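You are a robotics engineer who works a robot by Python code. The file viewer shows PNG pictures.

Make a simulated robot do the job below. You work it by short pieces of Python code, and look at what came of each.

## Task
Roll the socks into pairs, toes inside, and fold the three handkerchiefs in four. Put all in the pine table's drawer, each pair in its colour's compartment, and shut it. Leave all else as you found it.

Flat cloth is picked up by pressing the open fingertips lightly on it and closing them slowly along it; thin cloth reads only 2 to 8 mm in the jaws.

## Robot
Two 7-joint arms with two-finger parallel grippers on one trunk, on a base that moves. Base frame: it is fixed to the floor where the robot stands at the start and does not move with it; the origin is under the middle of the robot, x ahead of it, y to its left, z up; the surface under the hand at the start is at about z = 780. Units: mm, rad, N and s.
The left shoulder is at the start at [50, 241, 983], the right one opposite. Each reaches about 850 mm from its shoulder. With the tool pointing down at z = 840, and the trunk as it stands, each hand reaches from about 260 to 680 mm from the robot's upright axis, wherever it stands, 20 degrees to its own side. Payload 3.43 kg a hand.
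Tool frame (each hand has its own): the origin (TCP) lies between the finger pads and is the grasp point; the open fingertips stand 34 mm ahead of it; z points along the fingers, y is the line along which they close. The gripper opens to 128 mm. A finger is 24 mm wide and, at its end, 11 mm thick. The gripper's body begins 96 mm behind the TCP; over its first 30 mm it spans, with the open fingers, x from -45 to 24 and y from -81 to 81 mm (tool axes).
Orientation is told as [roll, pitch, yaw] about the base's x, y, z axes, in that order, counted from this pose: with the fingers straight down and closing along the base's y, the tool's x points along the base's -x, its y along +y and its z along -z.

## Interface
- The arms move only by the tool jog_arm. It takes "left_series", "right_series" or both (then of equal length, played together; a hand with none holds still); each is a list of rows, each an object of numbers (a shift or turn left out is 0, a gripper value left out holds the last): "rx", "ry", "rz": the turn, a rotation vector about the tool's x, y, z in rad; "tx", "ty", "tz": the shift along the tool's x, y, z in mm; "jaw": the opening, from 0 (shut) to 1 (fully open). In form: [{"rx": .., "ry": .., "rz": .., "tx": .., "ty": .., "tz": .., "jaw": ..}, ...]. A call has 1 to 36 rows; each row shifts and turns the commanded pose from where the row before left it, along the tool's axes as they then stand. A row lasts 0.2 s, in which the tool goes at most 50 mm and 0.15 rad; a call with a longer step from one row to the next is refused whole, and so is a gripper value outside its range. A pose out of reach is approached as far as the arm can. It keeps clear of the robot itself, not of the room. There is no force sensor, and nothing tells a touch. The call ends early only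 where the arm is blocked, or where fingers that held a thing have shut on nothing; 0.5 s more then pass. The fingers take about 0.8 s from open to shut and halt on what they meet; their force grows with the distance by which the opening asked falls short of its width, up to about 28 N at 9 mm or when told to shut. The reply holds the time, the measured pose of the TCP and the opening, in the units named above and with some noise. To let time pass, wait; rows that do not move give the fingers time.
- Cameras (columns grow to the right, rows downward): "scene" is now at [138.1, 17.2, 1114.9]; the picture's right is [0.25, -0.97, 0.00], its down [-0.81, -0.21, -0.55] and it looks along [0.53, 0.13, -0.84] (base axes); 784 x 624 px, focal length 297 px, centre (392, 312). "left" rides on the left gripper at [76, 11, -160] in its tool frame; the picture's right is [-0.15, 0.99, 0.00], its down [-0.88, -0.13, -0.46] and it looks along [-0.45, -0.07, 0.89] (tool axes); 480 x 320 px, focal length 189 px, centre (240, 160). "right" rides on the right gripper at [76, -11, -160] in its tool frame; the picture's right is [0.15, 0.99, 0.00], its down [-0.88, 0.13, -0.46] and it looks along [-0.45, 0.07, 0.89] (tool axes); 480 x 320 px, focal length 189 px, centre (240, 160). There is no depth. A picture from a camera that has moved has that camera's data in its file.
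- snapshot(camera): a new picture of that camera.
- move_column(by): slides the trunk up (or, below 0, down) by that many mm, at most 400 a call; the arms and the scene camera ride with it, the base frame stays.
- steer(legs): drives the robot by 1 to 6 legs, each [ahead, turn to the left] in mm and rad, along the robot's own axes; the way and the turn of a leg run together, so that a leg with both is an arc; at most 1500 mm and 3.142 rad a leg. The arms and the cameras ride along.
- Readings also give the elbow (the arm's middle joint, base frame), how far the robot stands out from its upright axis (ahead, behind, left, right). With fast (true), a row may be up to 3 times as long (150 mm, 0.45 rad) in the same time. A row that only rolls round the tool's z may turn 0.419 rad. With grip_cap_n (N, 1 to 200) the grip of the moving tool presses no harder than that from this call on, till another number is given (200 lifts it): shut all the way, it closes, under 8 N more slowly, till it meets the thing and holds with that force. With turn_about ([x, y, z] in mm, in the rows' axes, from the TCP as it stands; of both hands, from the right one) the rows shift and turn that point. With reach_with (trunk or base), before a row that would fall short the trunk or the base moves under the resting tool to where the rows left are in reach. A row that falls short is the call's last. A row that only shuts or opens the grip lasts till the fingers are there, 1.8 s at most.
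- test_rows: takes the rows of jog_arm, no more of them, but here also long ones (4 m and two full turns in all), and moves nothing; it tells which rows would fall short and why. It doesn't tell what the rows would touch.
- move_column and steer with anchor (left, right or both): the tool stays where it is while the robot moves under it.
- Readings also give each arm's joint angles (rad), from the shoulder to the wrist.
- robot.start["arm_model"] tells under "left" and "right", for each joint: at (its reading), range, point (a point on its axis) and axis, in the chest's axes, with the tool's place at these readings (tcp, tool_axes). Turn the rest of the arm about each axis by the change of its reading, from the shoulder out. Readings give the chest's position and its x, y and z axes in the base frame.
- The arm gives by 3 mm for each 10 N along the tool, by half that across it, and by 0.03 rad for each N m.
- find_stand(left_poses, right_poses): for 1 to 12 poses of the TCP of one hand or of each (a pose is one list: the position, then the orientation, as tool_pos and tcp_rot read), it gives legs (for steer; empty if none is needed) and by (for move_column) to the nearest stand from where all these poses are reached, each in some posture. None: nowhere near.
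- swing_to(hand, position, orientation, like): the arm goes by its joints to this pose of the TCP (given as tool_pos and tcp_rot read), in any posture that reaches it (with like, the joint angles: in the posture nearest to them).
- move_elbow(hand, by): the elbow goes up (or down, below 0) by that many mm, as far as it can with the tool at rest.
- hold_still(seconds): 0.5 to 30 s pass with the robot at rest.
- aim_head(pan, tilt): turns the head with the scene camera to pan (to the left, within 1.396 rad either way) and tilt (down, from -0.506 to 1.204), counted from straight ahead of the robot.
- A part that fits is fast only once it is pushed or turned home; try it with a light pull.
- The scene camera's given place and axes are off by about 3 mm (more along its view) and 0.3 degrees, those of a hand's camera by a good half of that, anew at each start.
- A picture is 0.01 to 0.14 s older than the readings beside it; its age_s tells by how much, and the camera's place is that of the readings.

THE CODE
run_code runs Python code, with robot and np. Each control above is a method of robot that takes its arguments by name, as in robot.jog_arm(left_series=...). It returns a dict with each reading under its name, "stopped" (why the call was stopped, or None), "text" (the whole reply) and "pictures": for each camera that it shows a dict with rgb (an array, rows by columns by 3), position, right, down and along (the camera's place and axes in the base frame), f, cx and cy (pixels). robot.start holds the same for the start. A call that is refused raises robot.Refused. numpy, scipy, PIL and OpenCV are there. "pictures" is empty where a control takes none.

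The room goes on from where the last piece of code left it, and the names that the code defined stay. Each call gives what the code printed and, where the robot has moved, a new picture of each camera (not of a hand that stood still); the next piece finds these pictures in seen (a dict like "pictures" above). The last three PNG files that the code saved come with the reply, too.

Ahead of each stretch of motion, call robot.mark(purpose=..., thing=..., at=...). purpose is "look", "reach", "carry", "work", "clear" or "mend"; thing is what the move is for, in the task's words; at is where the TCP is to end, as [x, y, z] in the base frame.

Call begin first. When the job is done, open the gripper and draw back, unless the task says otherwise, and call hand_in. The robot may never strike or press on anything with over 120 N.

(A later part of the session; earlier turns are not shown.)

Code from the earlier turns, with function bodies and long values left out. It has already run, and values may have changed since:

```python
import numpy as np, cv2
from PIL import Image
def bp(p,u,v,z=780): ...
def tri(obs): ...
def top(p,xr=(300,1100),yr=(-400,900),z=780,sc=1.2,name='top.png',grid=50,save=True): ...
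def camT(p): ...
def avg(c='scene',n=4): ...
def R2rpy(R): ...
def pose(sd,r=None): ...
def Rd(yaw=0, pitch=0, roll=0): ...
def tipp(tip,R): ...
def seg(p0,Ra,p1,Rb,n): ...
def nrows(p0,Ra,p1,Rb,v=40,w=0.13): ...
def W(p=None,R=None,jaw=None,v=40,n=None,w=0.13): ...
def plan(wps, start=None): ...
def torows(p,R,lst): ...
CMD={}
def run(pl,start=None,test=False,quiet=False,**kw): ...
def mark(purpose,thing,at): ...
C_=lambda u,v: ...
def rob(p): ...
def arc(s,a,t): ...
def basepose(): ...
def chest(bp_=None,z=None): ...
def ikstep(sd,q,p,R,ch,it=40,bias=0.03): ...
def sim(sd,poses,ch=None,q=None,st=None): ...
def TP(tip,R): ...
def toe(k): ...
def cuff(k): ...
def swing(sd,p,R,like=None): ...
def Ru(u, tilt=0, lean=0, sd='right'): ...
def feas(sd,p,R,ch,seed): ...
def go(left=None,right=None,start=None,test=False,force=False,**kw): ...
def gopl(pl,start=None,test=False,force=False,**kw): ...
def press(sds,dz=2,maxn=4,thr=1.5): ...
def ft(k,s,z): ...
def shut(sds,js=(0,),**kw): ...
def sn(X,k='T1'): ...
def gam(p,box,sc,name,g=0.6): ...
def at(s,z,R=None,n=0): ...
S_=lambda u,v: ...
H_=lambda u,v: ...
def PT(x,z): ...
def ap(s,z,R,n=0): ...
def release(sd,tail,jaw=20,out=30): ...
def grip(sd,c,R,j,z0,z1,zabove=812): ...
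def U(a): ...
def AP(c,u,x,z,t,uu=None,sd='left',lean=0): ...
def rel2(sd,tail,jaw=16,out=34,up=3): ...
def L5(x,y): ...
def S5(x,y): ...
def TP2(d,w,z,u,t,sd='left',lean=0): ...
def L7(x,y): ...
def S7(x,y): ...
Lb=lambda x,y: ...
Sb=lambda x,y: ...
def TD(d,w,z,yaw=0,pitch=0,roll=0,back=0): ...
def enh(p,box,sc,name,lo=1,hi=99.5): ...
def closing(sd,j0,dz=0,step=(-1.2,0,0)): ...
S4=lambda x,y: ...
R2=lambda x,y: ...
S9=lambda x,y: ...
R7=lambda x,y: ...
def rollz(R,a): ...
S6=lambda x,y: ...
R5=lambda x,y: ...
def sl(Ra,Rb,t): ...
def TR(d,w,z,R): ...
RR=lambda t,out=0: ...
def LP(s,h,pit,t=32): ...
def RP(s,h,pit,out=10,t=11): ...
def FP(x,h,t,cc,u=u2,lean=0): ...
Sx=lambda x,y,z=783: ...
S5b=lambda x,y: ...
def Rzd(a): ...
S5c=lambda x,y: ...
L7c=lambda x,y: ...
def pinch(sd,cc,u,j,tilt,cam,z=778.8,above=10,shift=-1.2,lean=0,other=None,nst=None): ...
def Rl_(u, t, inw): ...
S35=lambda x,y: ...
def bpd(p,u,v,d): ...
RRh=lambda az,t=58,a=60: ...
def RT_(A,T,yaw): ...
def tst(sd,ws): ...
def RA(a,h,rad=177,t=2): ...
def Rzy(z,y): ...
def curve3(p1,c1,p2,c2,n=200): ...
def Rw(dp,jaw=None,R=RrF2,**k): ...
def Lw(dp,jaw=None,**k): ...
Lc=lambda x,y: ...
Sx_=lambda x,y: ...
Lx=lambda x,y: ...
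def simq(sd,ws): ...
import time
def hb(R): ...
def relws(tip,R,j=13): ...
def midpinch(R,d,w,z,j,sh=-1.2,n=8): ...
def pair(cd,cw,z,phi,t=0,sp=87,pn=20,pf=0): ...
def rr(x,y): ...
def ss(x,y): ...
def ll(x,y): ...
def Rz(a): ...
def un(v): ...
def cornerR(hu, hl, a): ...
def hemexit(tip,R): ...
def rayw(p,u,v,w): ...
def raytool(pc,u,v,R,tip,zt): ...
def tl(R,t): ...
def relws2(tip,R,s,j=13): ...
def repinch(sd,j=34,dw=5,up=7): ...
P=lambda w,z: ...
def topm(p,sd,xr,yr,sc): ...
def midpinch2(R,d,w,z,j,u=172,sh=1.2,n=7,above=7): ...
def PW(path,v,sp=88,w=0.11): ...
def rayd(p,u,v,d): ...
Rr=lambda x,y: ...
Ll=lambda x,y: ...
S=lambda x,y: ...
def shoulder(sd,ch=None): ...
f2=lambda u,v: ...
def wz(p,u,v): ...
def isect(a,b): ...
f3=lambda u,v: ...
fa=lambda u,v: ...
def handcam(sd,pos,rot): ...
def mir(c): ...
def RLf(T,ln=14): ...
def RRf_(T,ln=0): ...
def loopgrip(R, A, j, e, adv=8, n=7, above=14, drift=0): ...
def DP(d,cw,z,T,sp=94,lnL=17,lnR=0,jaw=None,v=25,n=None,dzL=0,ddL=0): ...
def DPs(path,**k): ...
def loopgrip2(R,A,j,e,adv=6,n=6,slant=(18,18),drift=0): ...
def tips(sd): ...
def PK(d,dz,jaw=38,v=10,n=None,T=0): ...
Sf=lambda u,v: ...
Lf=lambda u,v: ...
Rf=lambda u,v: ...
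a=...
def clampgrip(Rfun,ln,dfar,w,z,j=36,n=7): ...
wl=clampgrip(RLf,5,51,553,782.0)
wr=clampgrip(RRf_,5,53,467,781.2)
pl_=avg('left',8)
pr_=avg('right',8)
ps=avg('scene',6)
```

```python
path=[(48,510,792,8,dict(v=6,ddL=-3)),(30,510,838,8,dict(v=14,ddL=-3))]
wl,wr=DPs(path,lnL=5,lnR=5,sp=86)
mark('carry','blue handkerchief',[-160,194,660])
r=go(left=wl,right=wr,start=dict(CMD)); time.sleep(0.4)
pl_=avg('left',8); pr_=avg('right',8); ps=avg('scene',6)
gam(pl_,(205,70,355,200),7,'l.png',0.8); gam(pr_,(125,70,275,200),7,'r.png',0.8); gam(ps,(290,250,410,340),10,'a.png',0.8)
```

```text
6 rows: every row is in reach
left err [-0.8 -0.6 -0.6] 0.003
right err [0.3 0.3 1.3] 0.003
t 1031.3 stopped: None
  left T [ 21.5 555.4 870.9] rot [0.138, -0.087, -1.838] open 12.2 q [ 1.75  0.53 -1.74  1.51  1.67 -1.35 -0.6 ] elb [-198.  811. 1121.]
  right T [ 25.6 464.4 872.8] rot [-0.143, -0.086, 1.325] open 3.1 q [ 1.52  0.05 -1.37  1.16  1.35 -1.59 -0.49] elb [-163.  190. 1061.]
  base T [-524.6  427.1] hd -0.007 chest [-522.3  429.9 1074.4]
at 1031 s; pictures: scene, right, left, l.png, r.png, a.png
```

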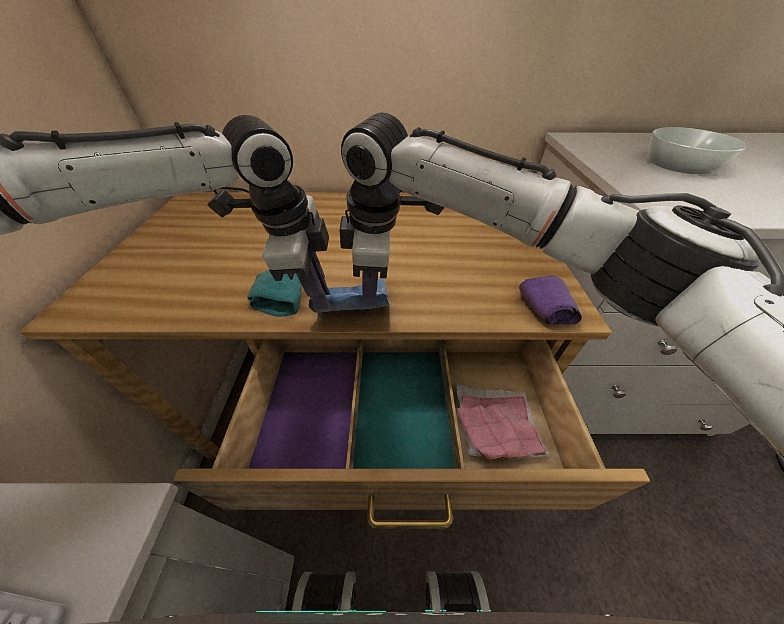

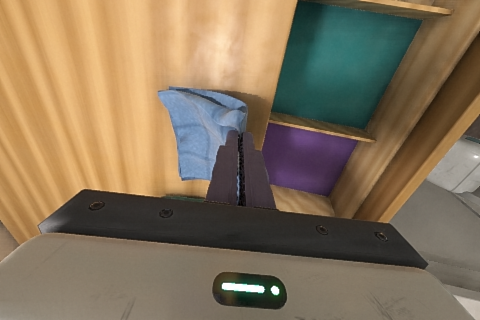

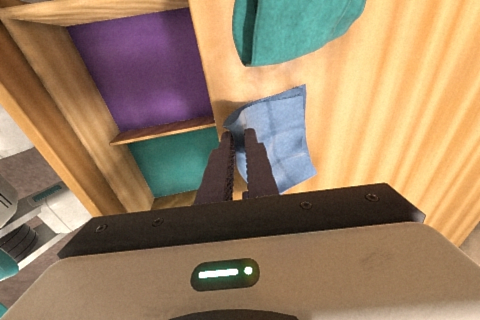

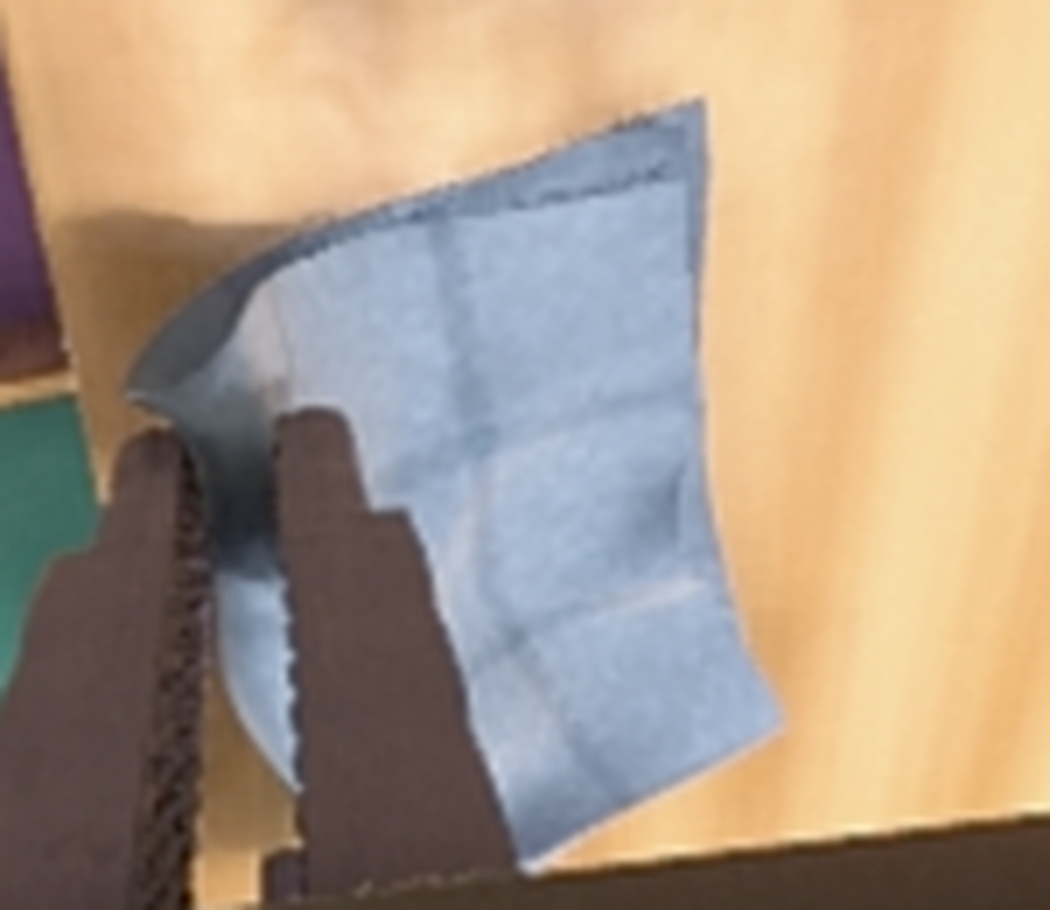

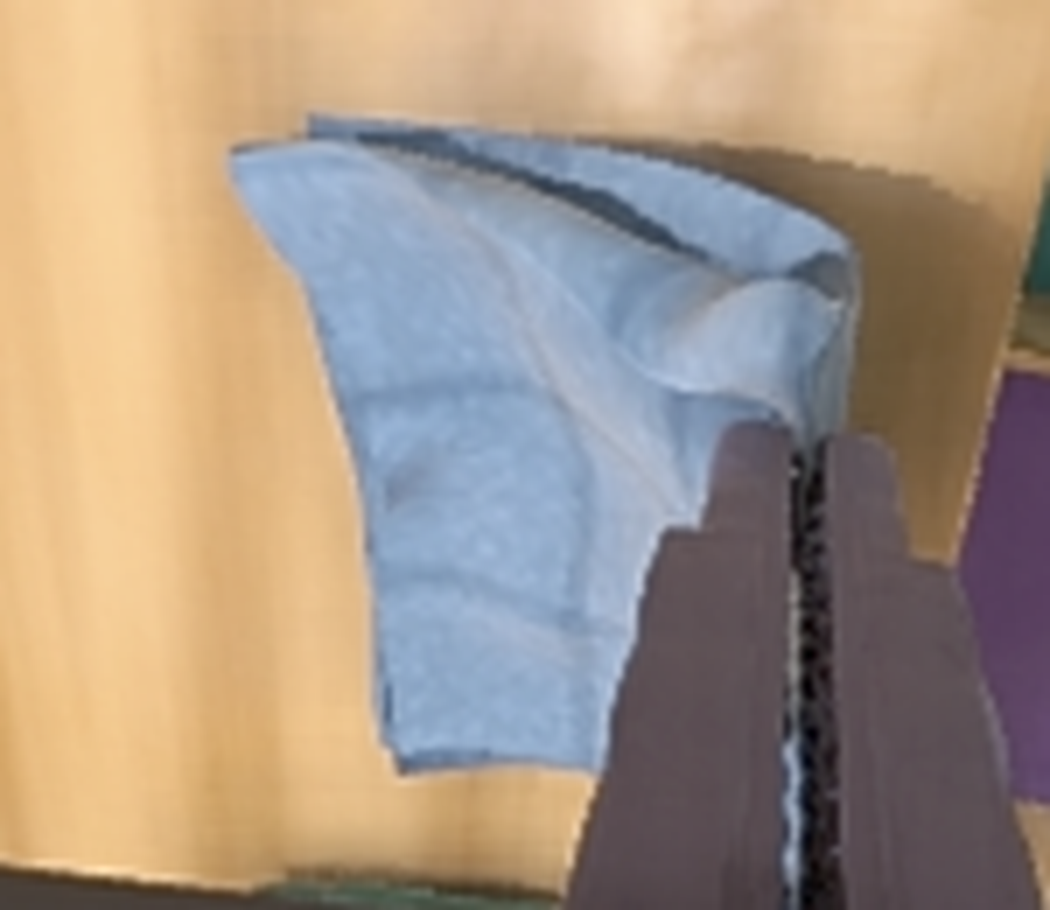

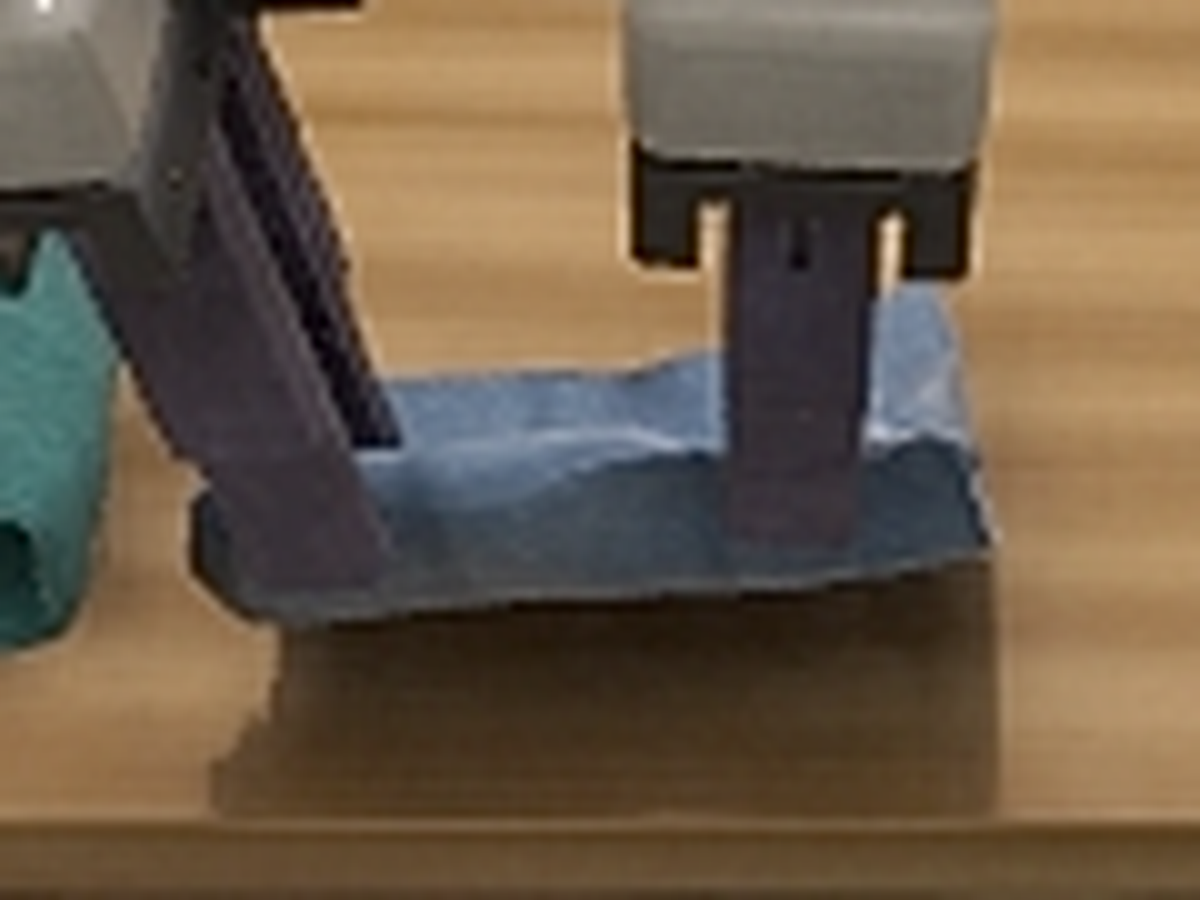

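```python
path=[(-5,503,878,8,dict(lnL=5,lnR=5)),(-45,470,903,8,dict(lnL=6,lnR=4)),(-72,380,895,7,dict(lnL=7,lnR=3,v=32)),(-85,260,865,6,dict(v=32)),(-85,206,820,6),(-80,201,765,6,dict(v=18))]
wl,wr=DPs(path,lnL=8,lnR=2,v=24,sp=86,ddL=-3,dzL=-2)
lay=[(-75,201,722,6),(-105,201,708,4),(-135,201,680,0),(-160,201,652,-4),(-178,201,634,-6)]
l2,r2=DPs(lay,lnL=8,lnR=2,sp=86,ddL=-3,dzL=-2)
print(tst('left',wl+l2),tst('right',wr+r2),simq('left',wl+l2))
a=go(left=wl,right=wr,start=dict(CMD),test=True)
if 'short' not in a['text']:
    r=go(left=wl,right=wr,start=dict(CMD)); time.sleep(0.6)
    pl_=avg('left',6); pr_=avg('right',6); ps=avg('scene',4)
    gam(pl_,(170,50,330,200),6,'l.png',0.8); gam(pr_,(160,50,320,200),6,'r.png',0.7); gam(ps,(425,320,625,480),6,'a.png',0.8)
```

```text
(29, 'left hand would fall short: row 7, 8, 9, 10, 11, 12, 13, 14, 15, 16 (row 7: the arm would meet the other arm; short by 8.0 mm and 0.0 rad; another posture of the arm reaches the last pose; with reach_with the robot looks for a place from which the rows are in reach)') (29, 'every row is in reach') [ 1.27835476 -0.27323751 -1.84177257  1.1575361   1.50434461 -1.15919215
 -0.1025459 ]
20 rows: every row is in reach
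20 rows: every row is in reach
left err [-0.6 -0.9 -0.8] 0.005
right err [0.7 0.5 0.1] 0.006
t 1035.7 stopped: None
  left T [-87.1 247.8 795.7] rot [0.101, -0.138, -1.84] open 12.2 q [ 1.62 -0.27 -1.8   1.15  1.64 -1.22 -0.15] elb [-178.  568. 1085.]
  right T [-82.9 157.3 798.9] rot [-0.103, -0.04, 1.319] open 3.1 q [ 1.3   1.06 -1.38  1.97  1.38 -1.49 -0.68] elb [-311.  -73. 1033.]
  base T [-524.6  427.1] hd -0.007 chest [-522.4  429.8 1073.8]
at 1036 s; pictures: scene, right, left, l.png, r.png, a.png
```

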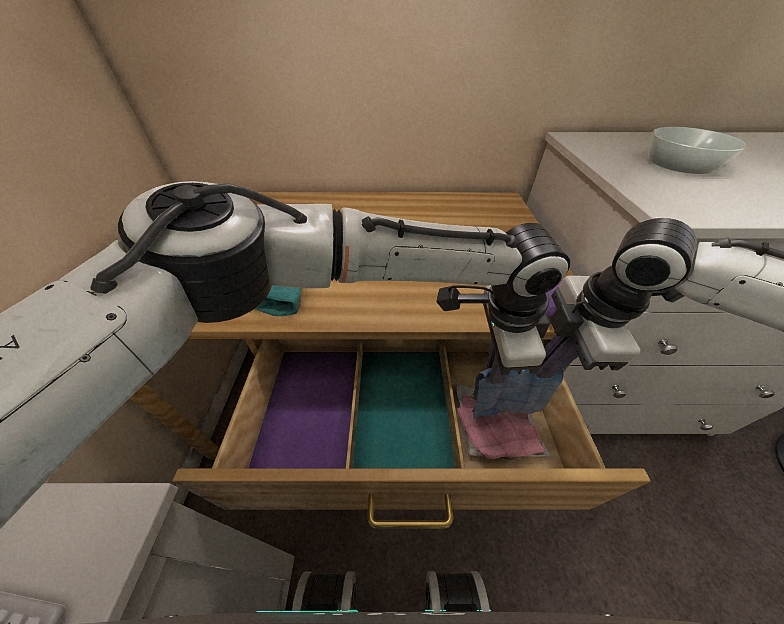

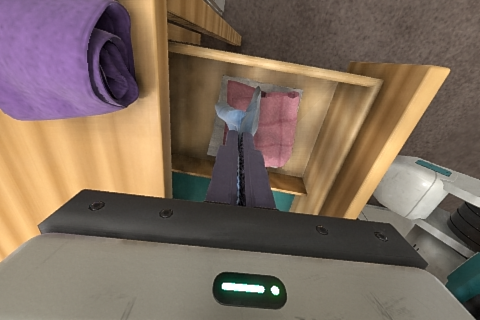

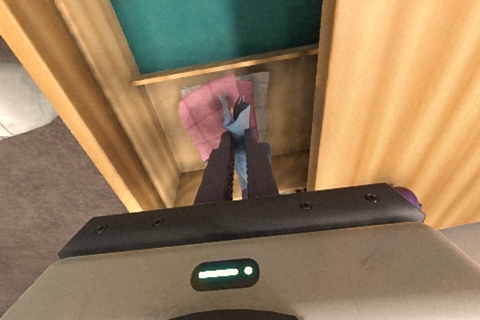

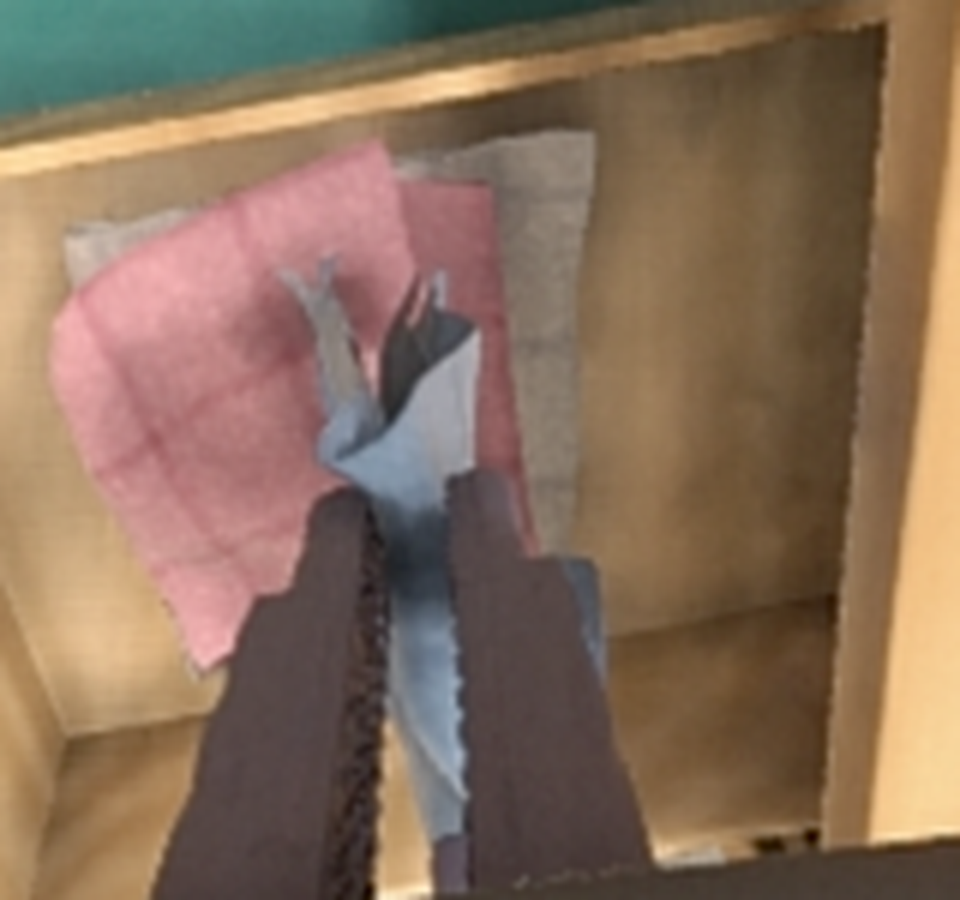

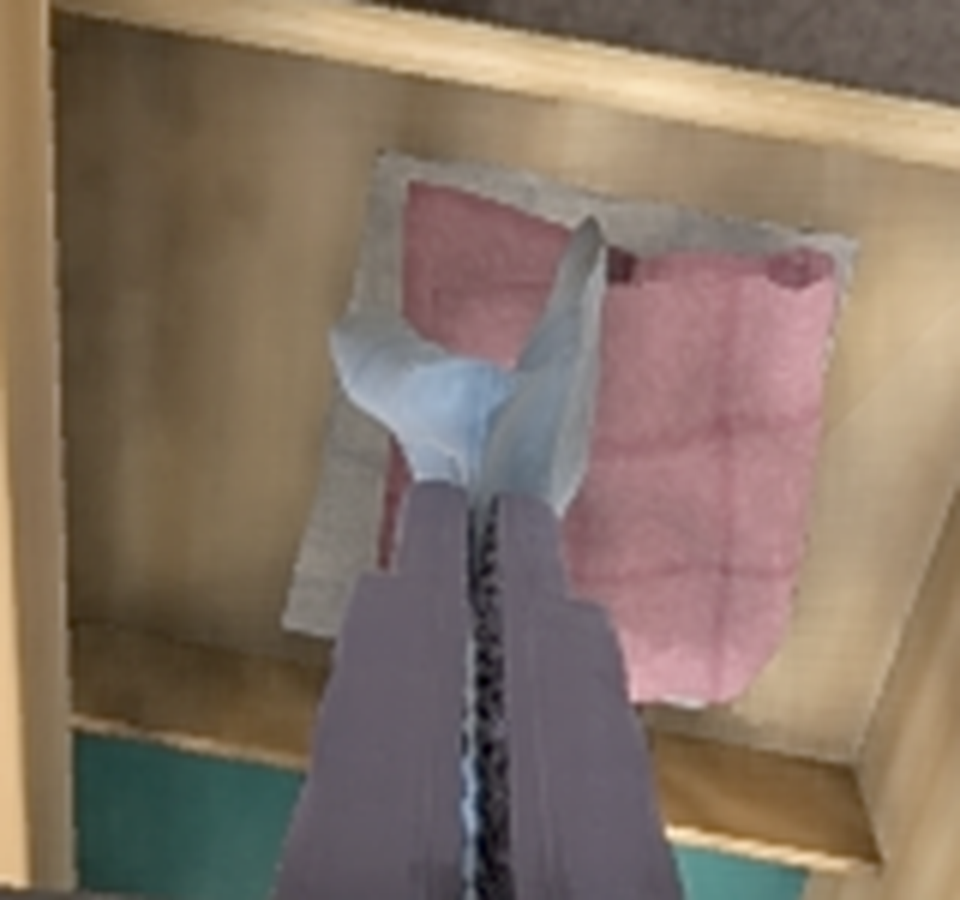

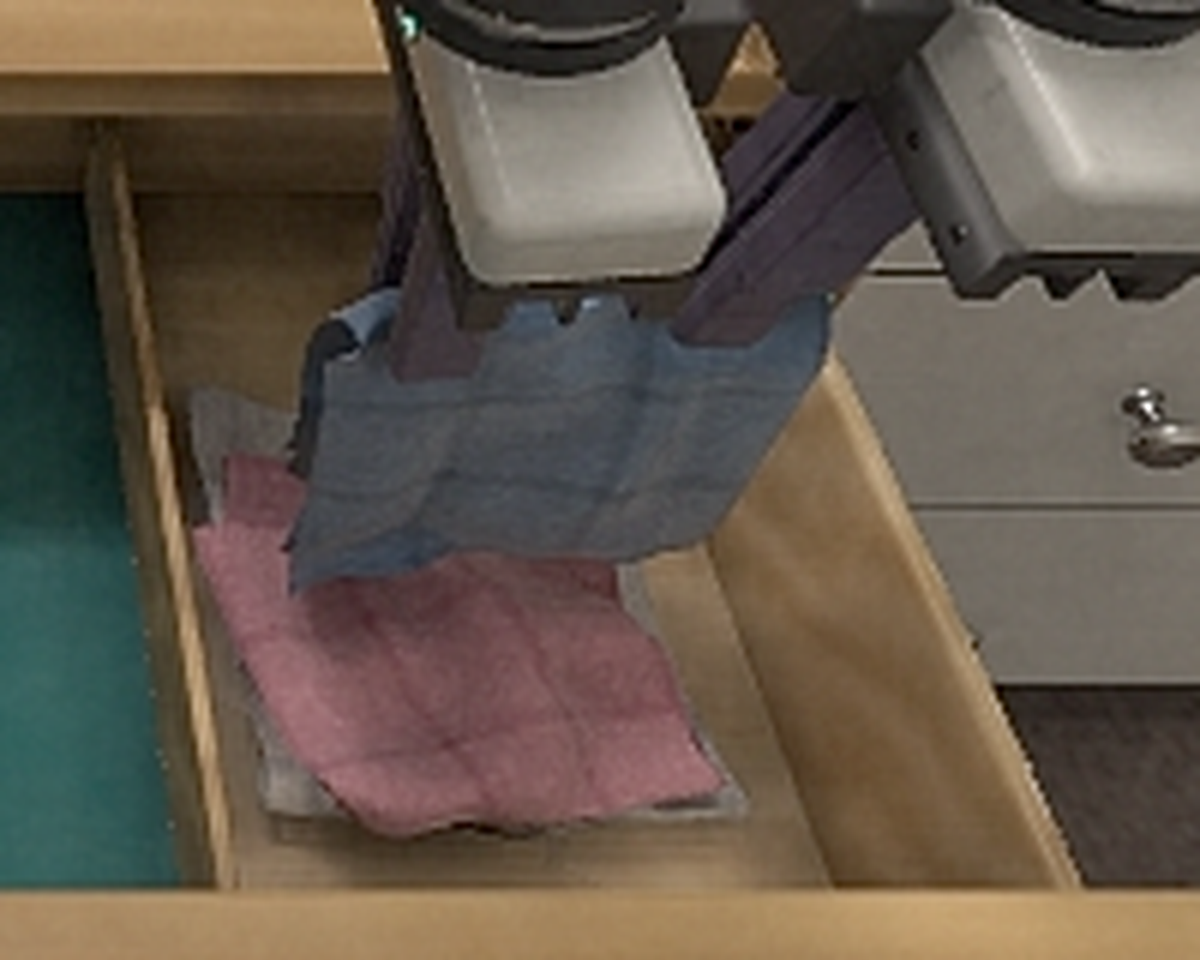

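```python
Lf=lambda u,v:(170+(u+0.5)/6-0.5,50+(v+0.5)/6-0.5)
Rf=lambda u,v:(160+(u+0.5)/6-0.5,50+(v+0.5)/6-0.5)
Sf=lambda u,v:(425+(u+0.5)/6-0.5,320+(v+0.5)/6-0.5)
print('lower left outer',tri([(pl_,*Lf(280,270)),(ps,*Sf(292,595))]))
print('lower left inner',tri([(pl_,*Lf(330,258)),(ps,*Sf(283,548))]))
print('top left',tri([(pl_,*Lf(442,272)),(ps,*Sf(288,465))]))
print('lower right',tri([(pr_,*Rf(592,215)),(ps,*Sf(705,543))]))
print('top right',tri([(pr_,*Rf(345,320)),(pl_,*Lf(590,562))]))
print([bp(ps,*Sf(u,v),645).round() for u,v in((380,578),(470,552),(600,562))])
```

```text
lower left outer (array([-103.10573656,  261.23884891,  626.41134262]), [array([0.1, 0.9]), array([-0.6,  0.1])])
lower left inner (array([-89.14577383, 263.28524424, 632.81682615]), [array([0.2, 1.1]), array([-0.8,  0.1])])
top left (array([-60.28726369, 256.31594975, 637.58692746]), [array([0.1, 0.8]), array([-0.5,  0.1])])
lower right (array([-88.70864536, 114.87978991, 634.33500249]), [array([-0.1,  0. ]), array([0.1, 0.1])])
top right (array([-24.13704806, 154.81564103, 629.04569372]), [array([-0.2, -0. ]), array([-0.2,  0. ])])
[array([-106.,  234.,  645.]), array([-97., 202., 645.]), array([-100.,  159.,  645.])]
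at 1036 s; pictures: none, as the robot has not moved
```

```python
lay=[(-48,205,756,9),(-40,206,741,9),(-88,206,723,5),(-120,206,699,1),(-150,206,670,-3),(-172,206,646,-6),(-185,206,635,-7)]
wl,wr=DPs(lay,lnL=8,lnR=2,sp=86,ddL=-3,dzL=1,v=14)
r=go(left=wl,right=wr,start=dict(CMD)); time.sleep(0.3)
pl_=avg('left',8); pr_=avg('right',8); ps=avg('scene',4)
gam(pl_,(200,60,370,200),7,'l.png',0.7); gam(pr_,(120,60,290,210),7,'r.png',0.7); gam(ps,(445,370,565,470),9,'a.png',0.7)
```

```text
20 rows: every row is in reach
left err [-0.6 -0.1  0.3] 0.005
right err [0.2 1.4 0.8] 0.007
t 1040.7 stopped: None
  left T [-184.5  253.6  669.7] rot [-0.126, -0.14, -1.806] open 12.2 q [ 1.33 -0.27 -1.92  1.19  1.6  -1.1  -0.09] elb [-189.  568. 1004.]
  right T [-180.7  163.2  669.5] rot [0.12, -0.038, 1.305] open 3.1 q [ 1.02  1.06 -1.5   1.98  1.27 -1.34 -0.63] elb [-330.  -73.  991.]
  base T [-524.6  427.1] hd -0.007 chest [-522.4  429.9 1079.2]
at 1041 s; pictures: scene, right, left, l.png, r.png, a.png
```

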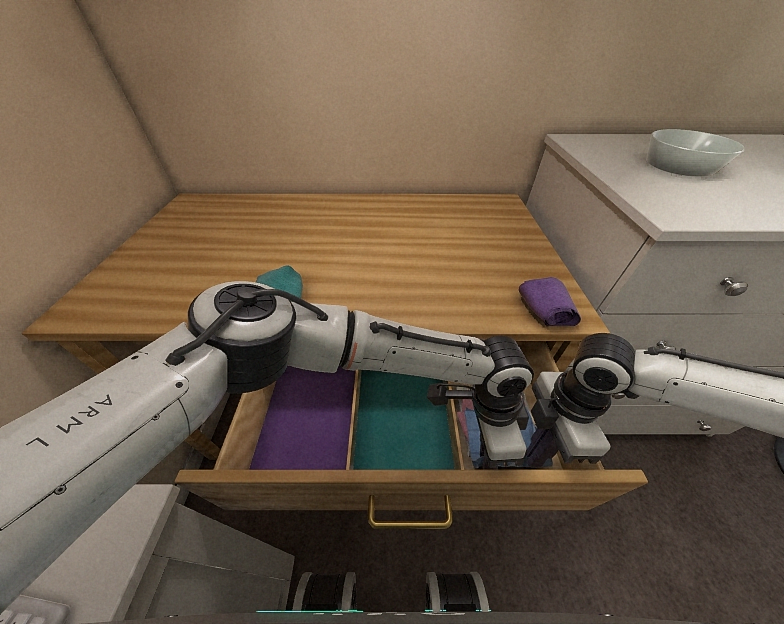

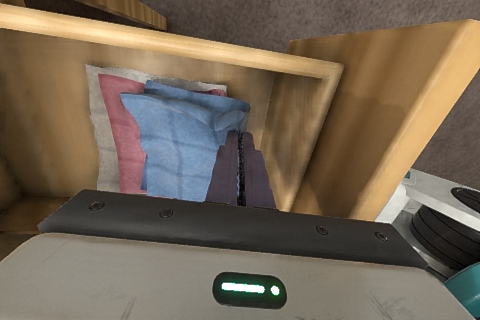

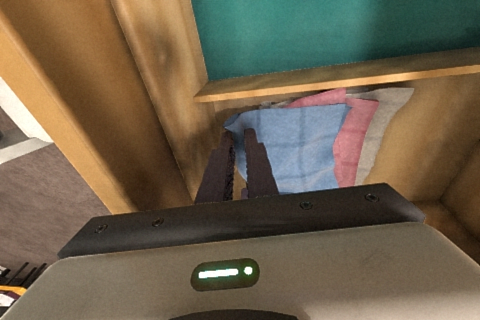

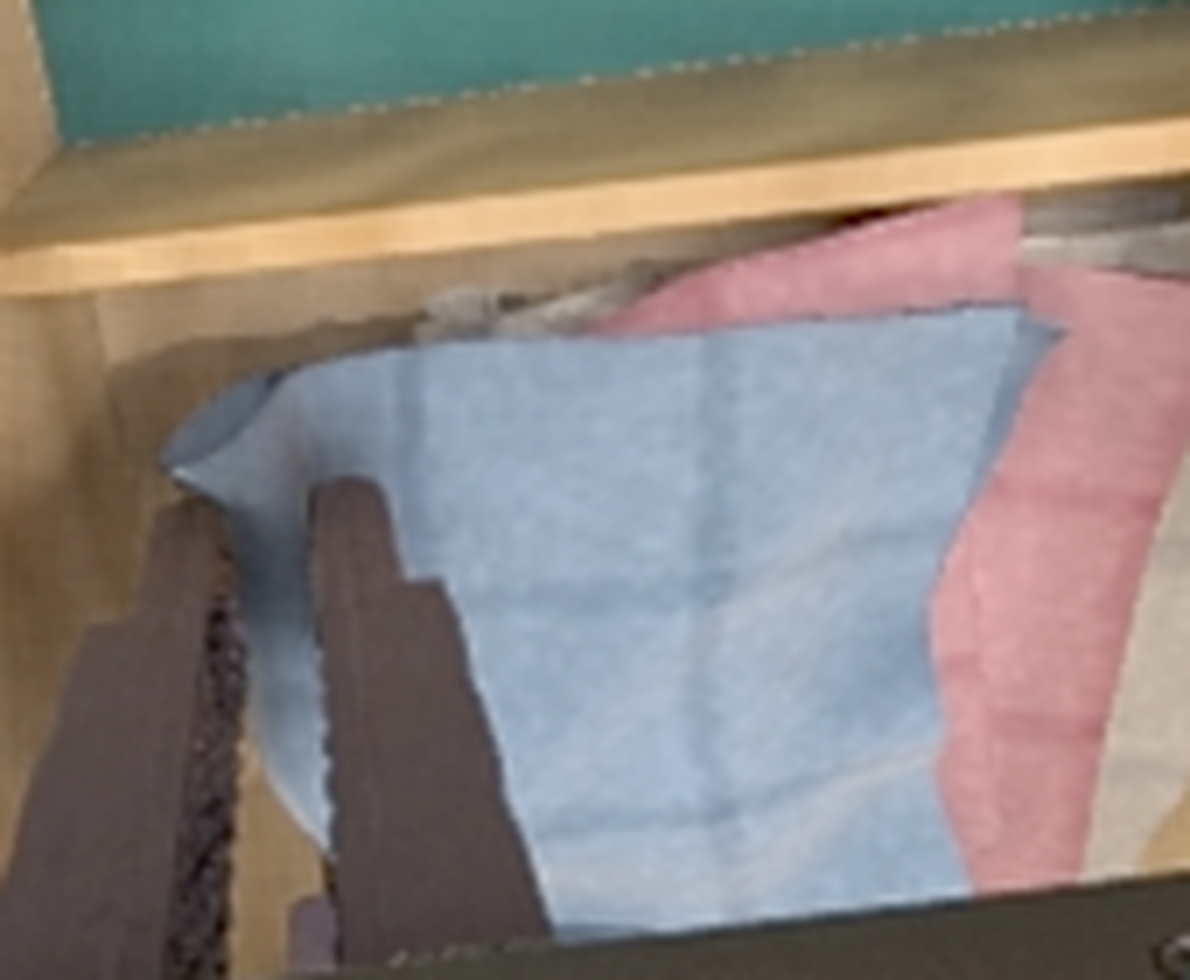

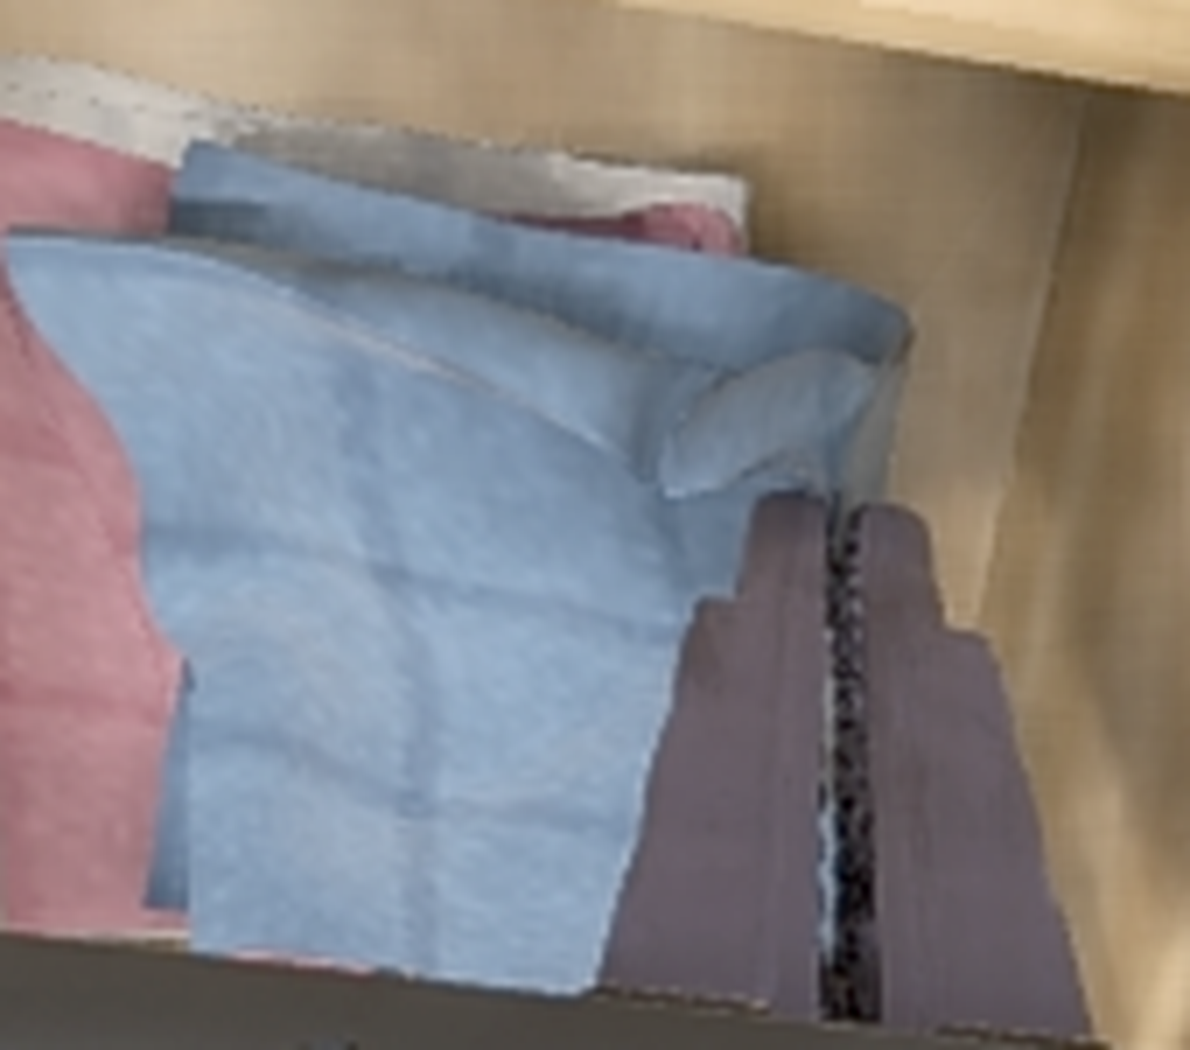

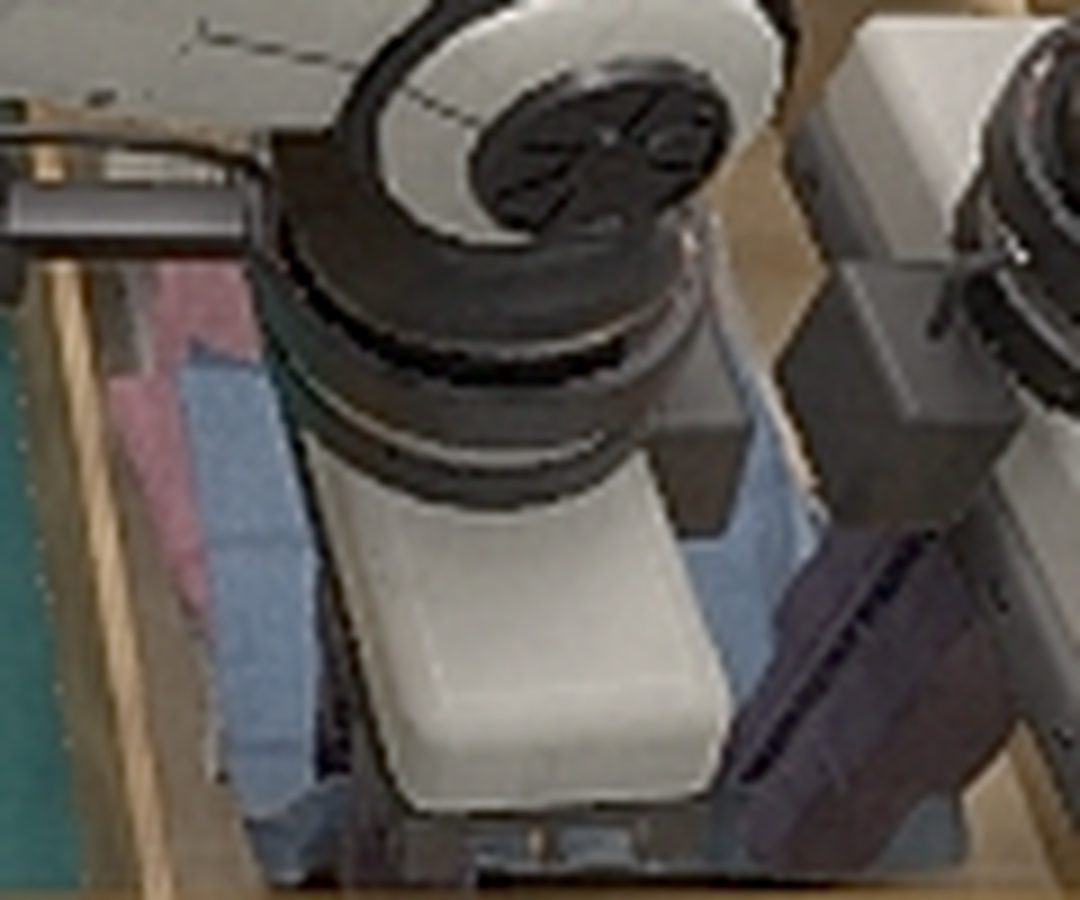

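```python
rel=[(-187,206,624,-11,dict(v=7,dzL=5)),(-189,206,623,-12,dict(jaw=16,n=1,dzL=6)),(-194,206,623,-13,dict(jaw=24,n=1,dzL=7,ddL=0)),(-200,206,624,-14,dict(jaw=28,n=1,dzL=8,ddL=3)),(-204,206,628,-14,dict(jaw=28,n=1,dzL=8,ddL=4)),(-204,206,648,-14,dict(jaw=30,n=1,dzL=6,ddL=4)),(-180,210,720,-7,dict(jaw=44,v=35))]
wl,wr=DPs(rel,lnL=8,lnR=2,sp=86,ddL=-3,v=14)
mark('clear','blue handkerchief',wr[-1]['p'])
r=go(left=wl,right=wr,start=dict(CMD))
pl_=avg('left',8); pr_=avg('right',8)
a=top(pr_,(-240,20),(60,320),605,2.6,save=False); b=top(pl_,(-240,20),(60,320),605,2.6,save=False)
Image.fromarray(np.hstack([a,b])).save('t.png'); gam(pl_,(200,60,370,200),7,'l.png',0.7); gam(pr_,(120,60,290,210),7,'r.png',0.7)
```

```text
11 rows: every row is in reach
left err [-0.7 -0.2 -0.1] 0.007
right err [0.2 0.9 0.1] 0.003
t 1043.5 stopped: None
  left T [-179.6  257.6  753.3] rot [-0.12, -0.134, -1.806] open 44.4 q [ 1.5  -0.22 -1.8   1.32  1.68 -1.22 -0.03] elb [-175.  582. 1052.]
  right T [-175.6  166.7  753.8] rot [0.124, -0.037, 1.309] open 44.4 q [ 1.15  1.1  -1.39  2.09  1.43 -1.53 -0.59] elb [-329.  -80. 1016.]
  base T [-524.7  427.1] hd -0.007 chest [-522.3  429.7 1077.2]
at 1043 s; pictures: scene, right, left, t.png, l.png, r.png
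```

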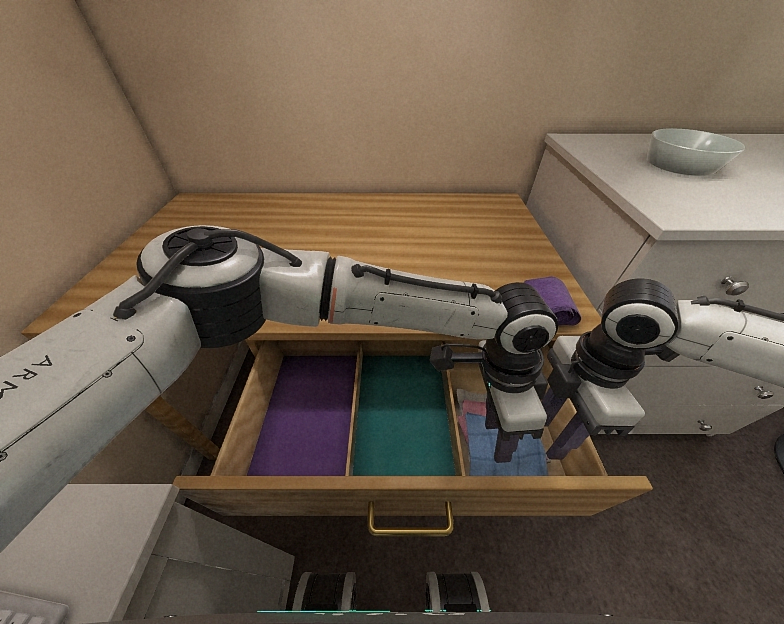

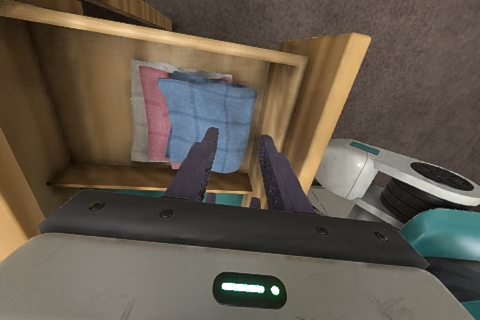

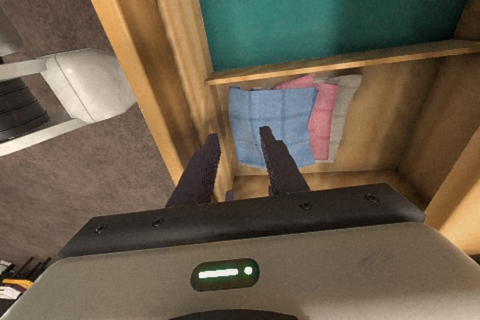

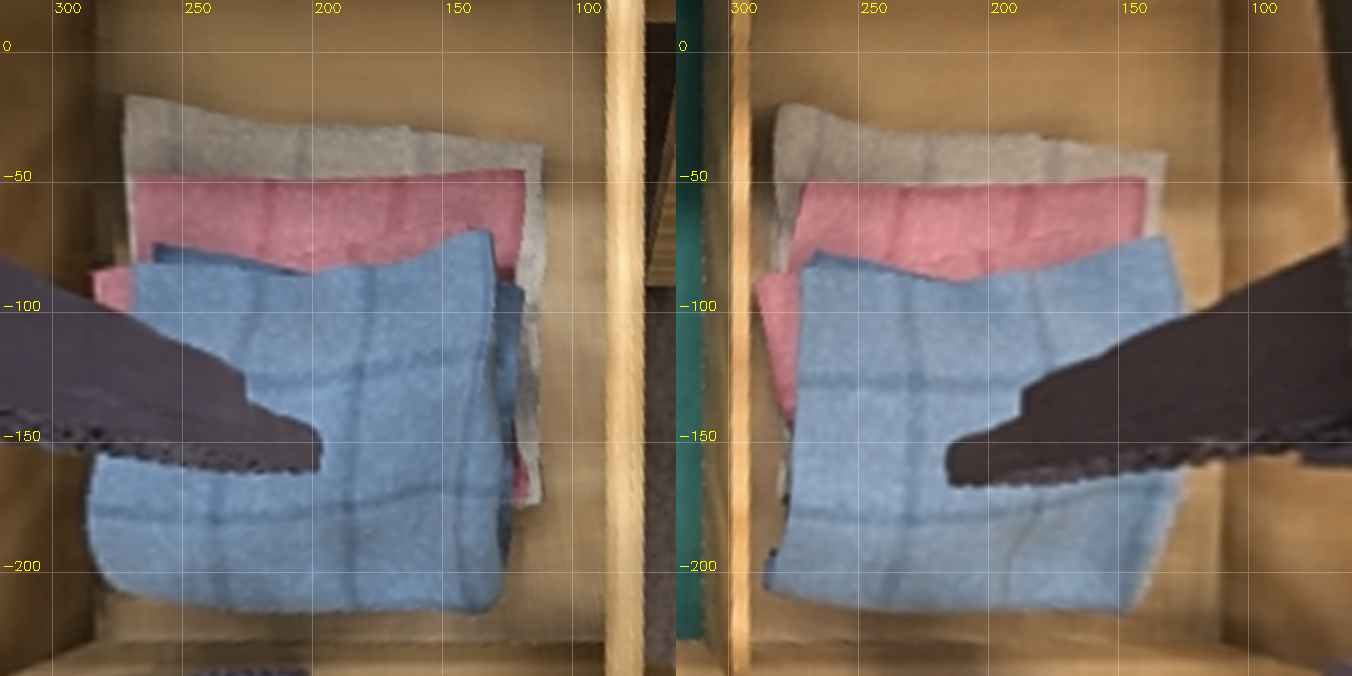

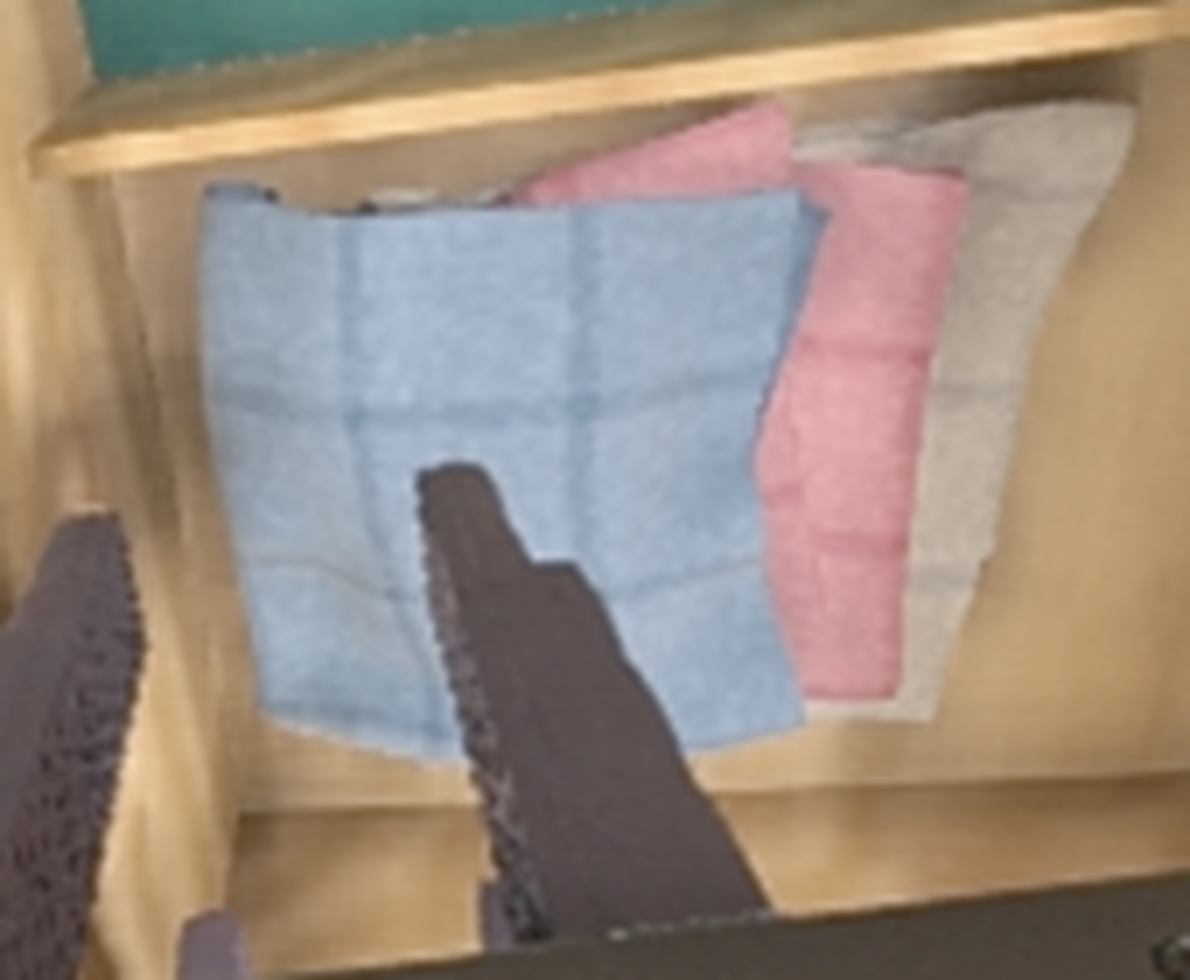

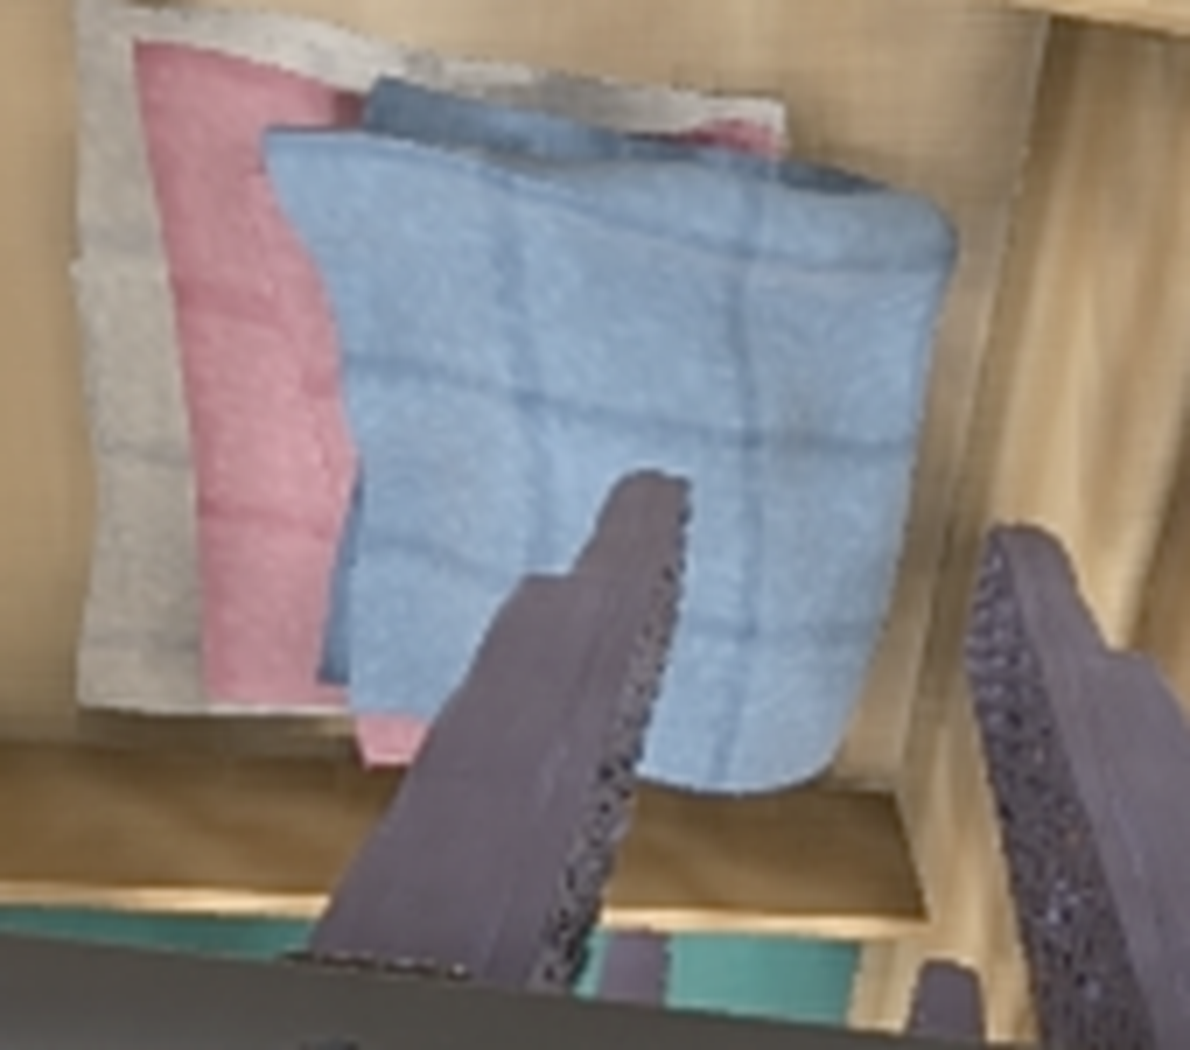

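```python
ps=avg('scene',6)
print('front',bp(ps,176,488,757).round(1),bp(ps,651,489,757).round(1),bp(ps,180,478,757).round(1),'sideboard',bp(ps,178,486,800).round(1))
RTl=Rd(10,5,0); RPu=Rd(0,3,0)
RLc=CMD['left'][1]; RRc=CMD['right'][1]
wl=[W(*TR(-140,300,820,sl(RLc,RTl,0.2)),jaw=60,v=45,w=0.145),W(*TR(-20,520,880,sl(RLc,RTl,0.65)),jaw=110,v=48,w=0.145),W(*TR(100,676,850,RTl),jaw=127,v=40,w=0.145)]
wr=[W(*TR(-140,140,810,sl(RRc,RPu,0.15)),jaw=60,v=45,w=0.145),W(*TR(-30,105,870,sl(RRc,RPu,0.62)),jaw=100,v=48,w=0.145),W(*TR(70,95,850,RPu),jaw=116,v=40,w=0.145)]
print(simq('left',wl),simq('right',wr))
a=go(left=wl,right=wr,start=dict(CMD),test=True)
if 'short' not in a['text']:
    mark('reach','socks',wl[-1]['p'])
    r=go(left=wl,right=wr,start=dict(CMD))
    pl_=avg('left',8); pr_=avg('right',8); ps=avg('scene',6)
    gam(pl_,(160,50,330,200),7,'l.png',0.8); gam(pr_,(160,50,330,200),7,'r.png',0.7); gam(ps,(130,430,330,560),6,'a.png',0.7)
```

```text
front [-258.1  729.2  757. ] [-262.4   68.9  757. ] [-245.5  729.9  757. ] sideboard [-266.3  700.2  800. ]
[ 1.75073135  0.51041365 -1.78447653  1.04005433  1.71358407 -1.47636658
  0.69479331] [ 1.55082738  0.70543103 -1.37955311  1.11071358  1.45732694 -1.67479958
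  0.38740446]
14 rows: every row is in reach
14 rows: every row is in reach
left err [-1.7  0.6  0. ] 0.005
right err [-0.3  1.   0.2] 0.006
t 1046.9 stopped: None
  left T [ 95.4 676.1 883.9] rot [0.003, -0.084, -0.08] open 127.2 q [ 1.76  0.51 -1.81  1.04  1.73 -1.47  0.7 ] elb [-195.  803. 1127.]
  right T [ 67.9  96.  884.2] rot [0.0, -0.054, -0.262] open 116.5 q [ 1.49  0.7  -1.27  1.12  1.39 -1.71  0.39] elb [-225.    2. 1065.]
  base T [-524.7  427.1] hd -0.007 chest [-522.7  429.8 1079.2]
at 1047 s; pictures: scene, right, left, l.png, r.png, a.png
```

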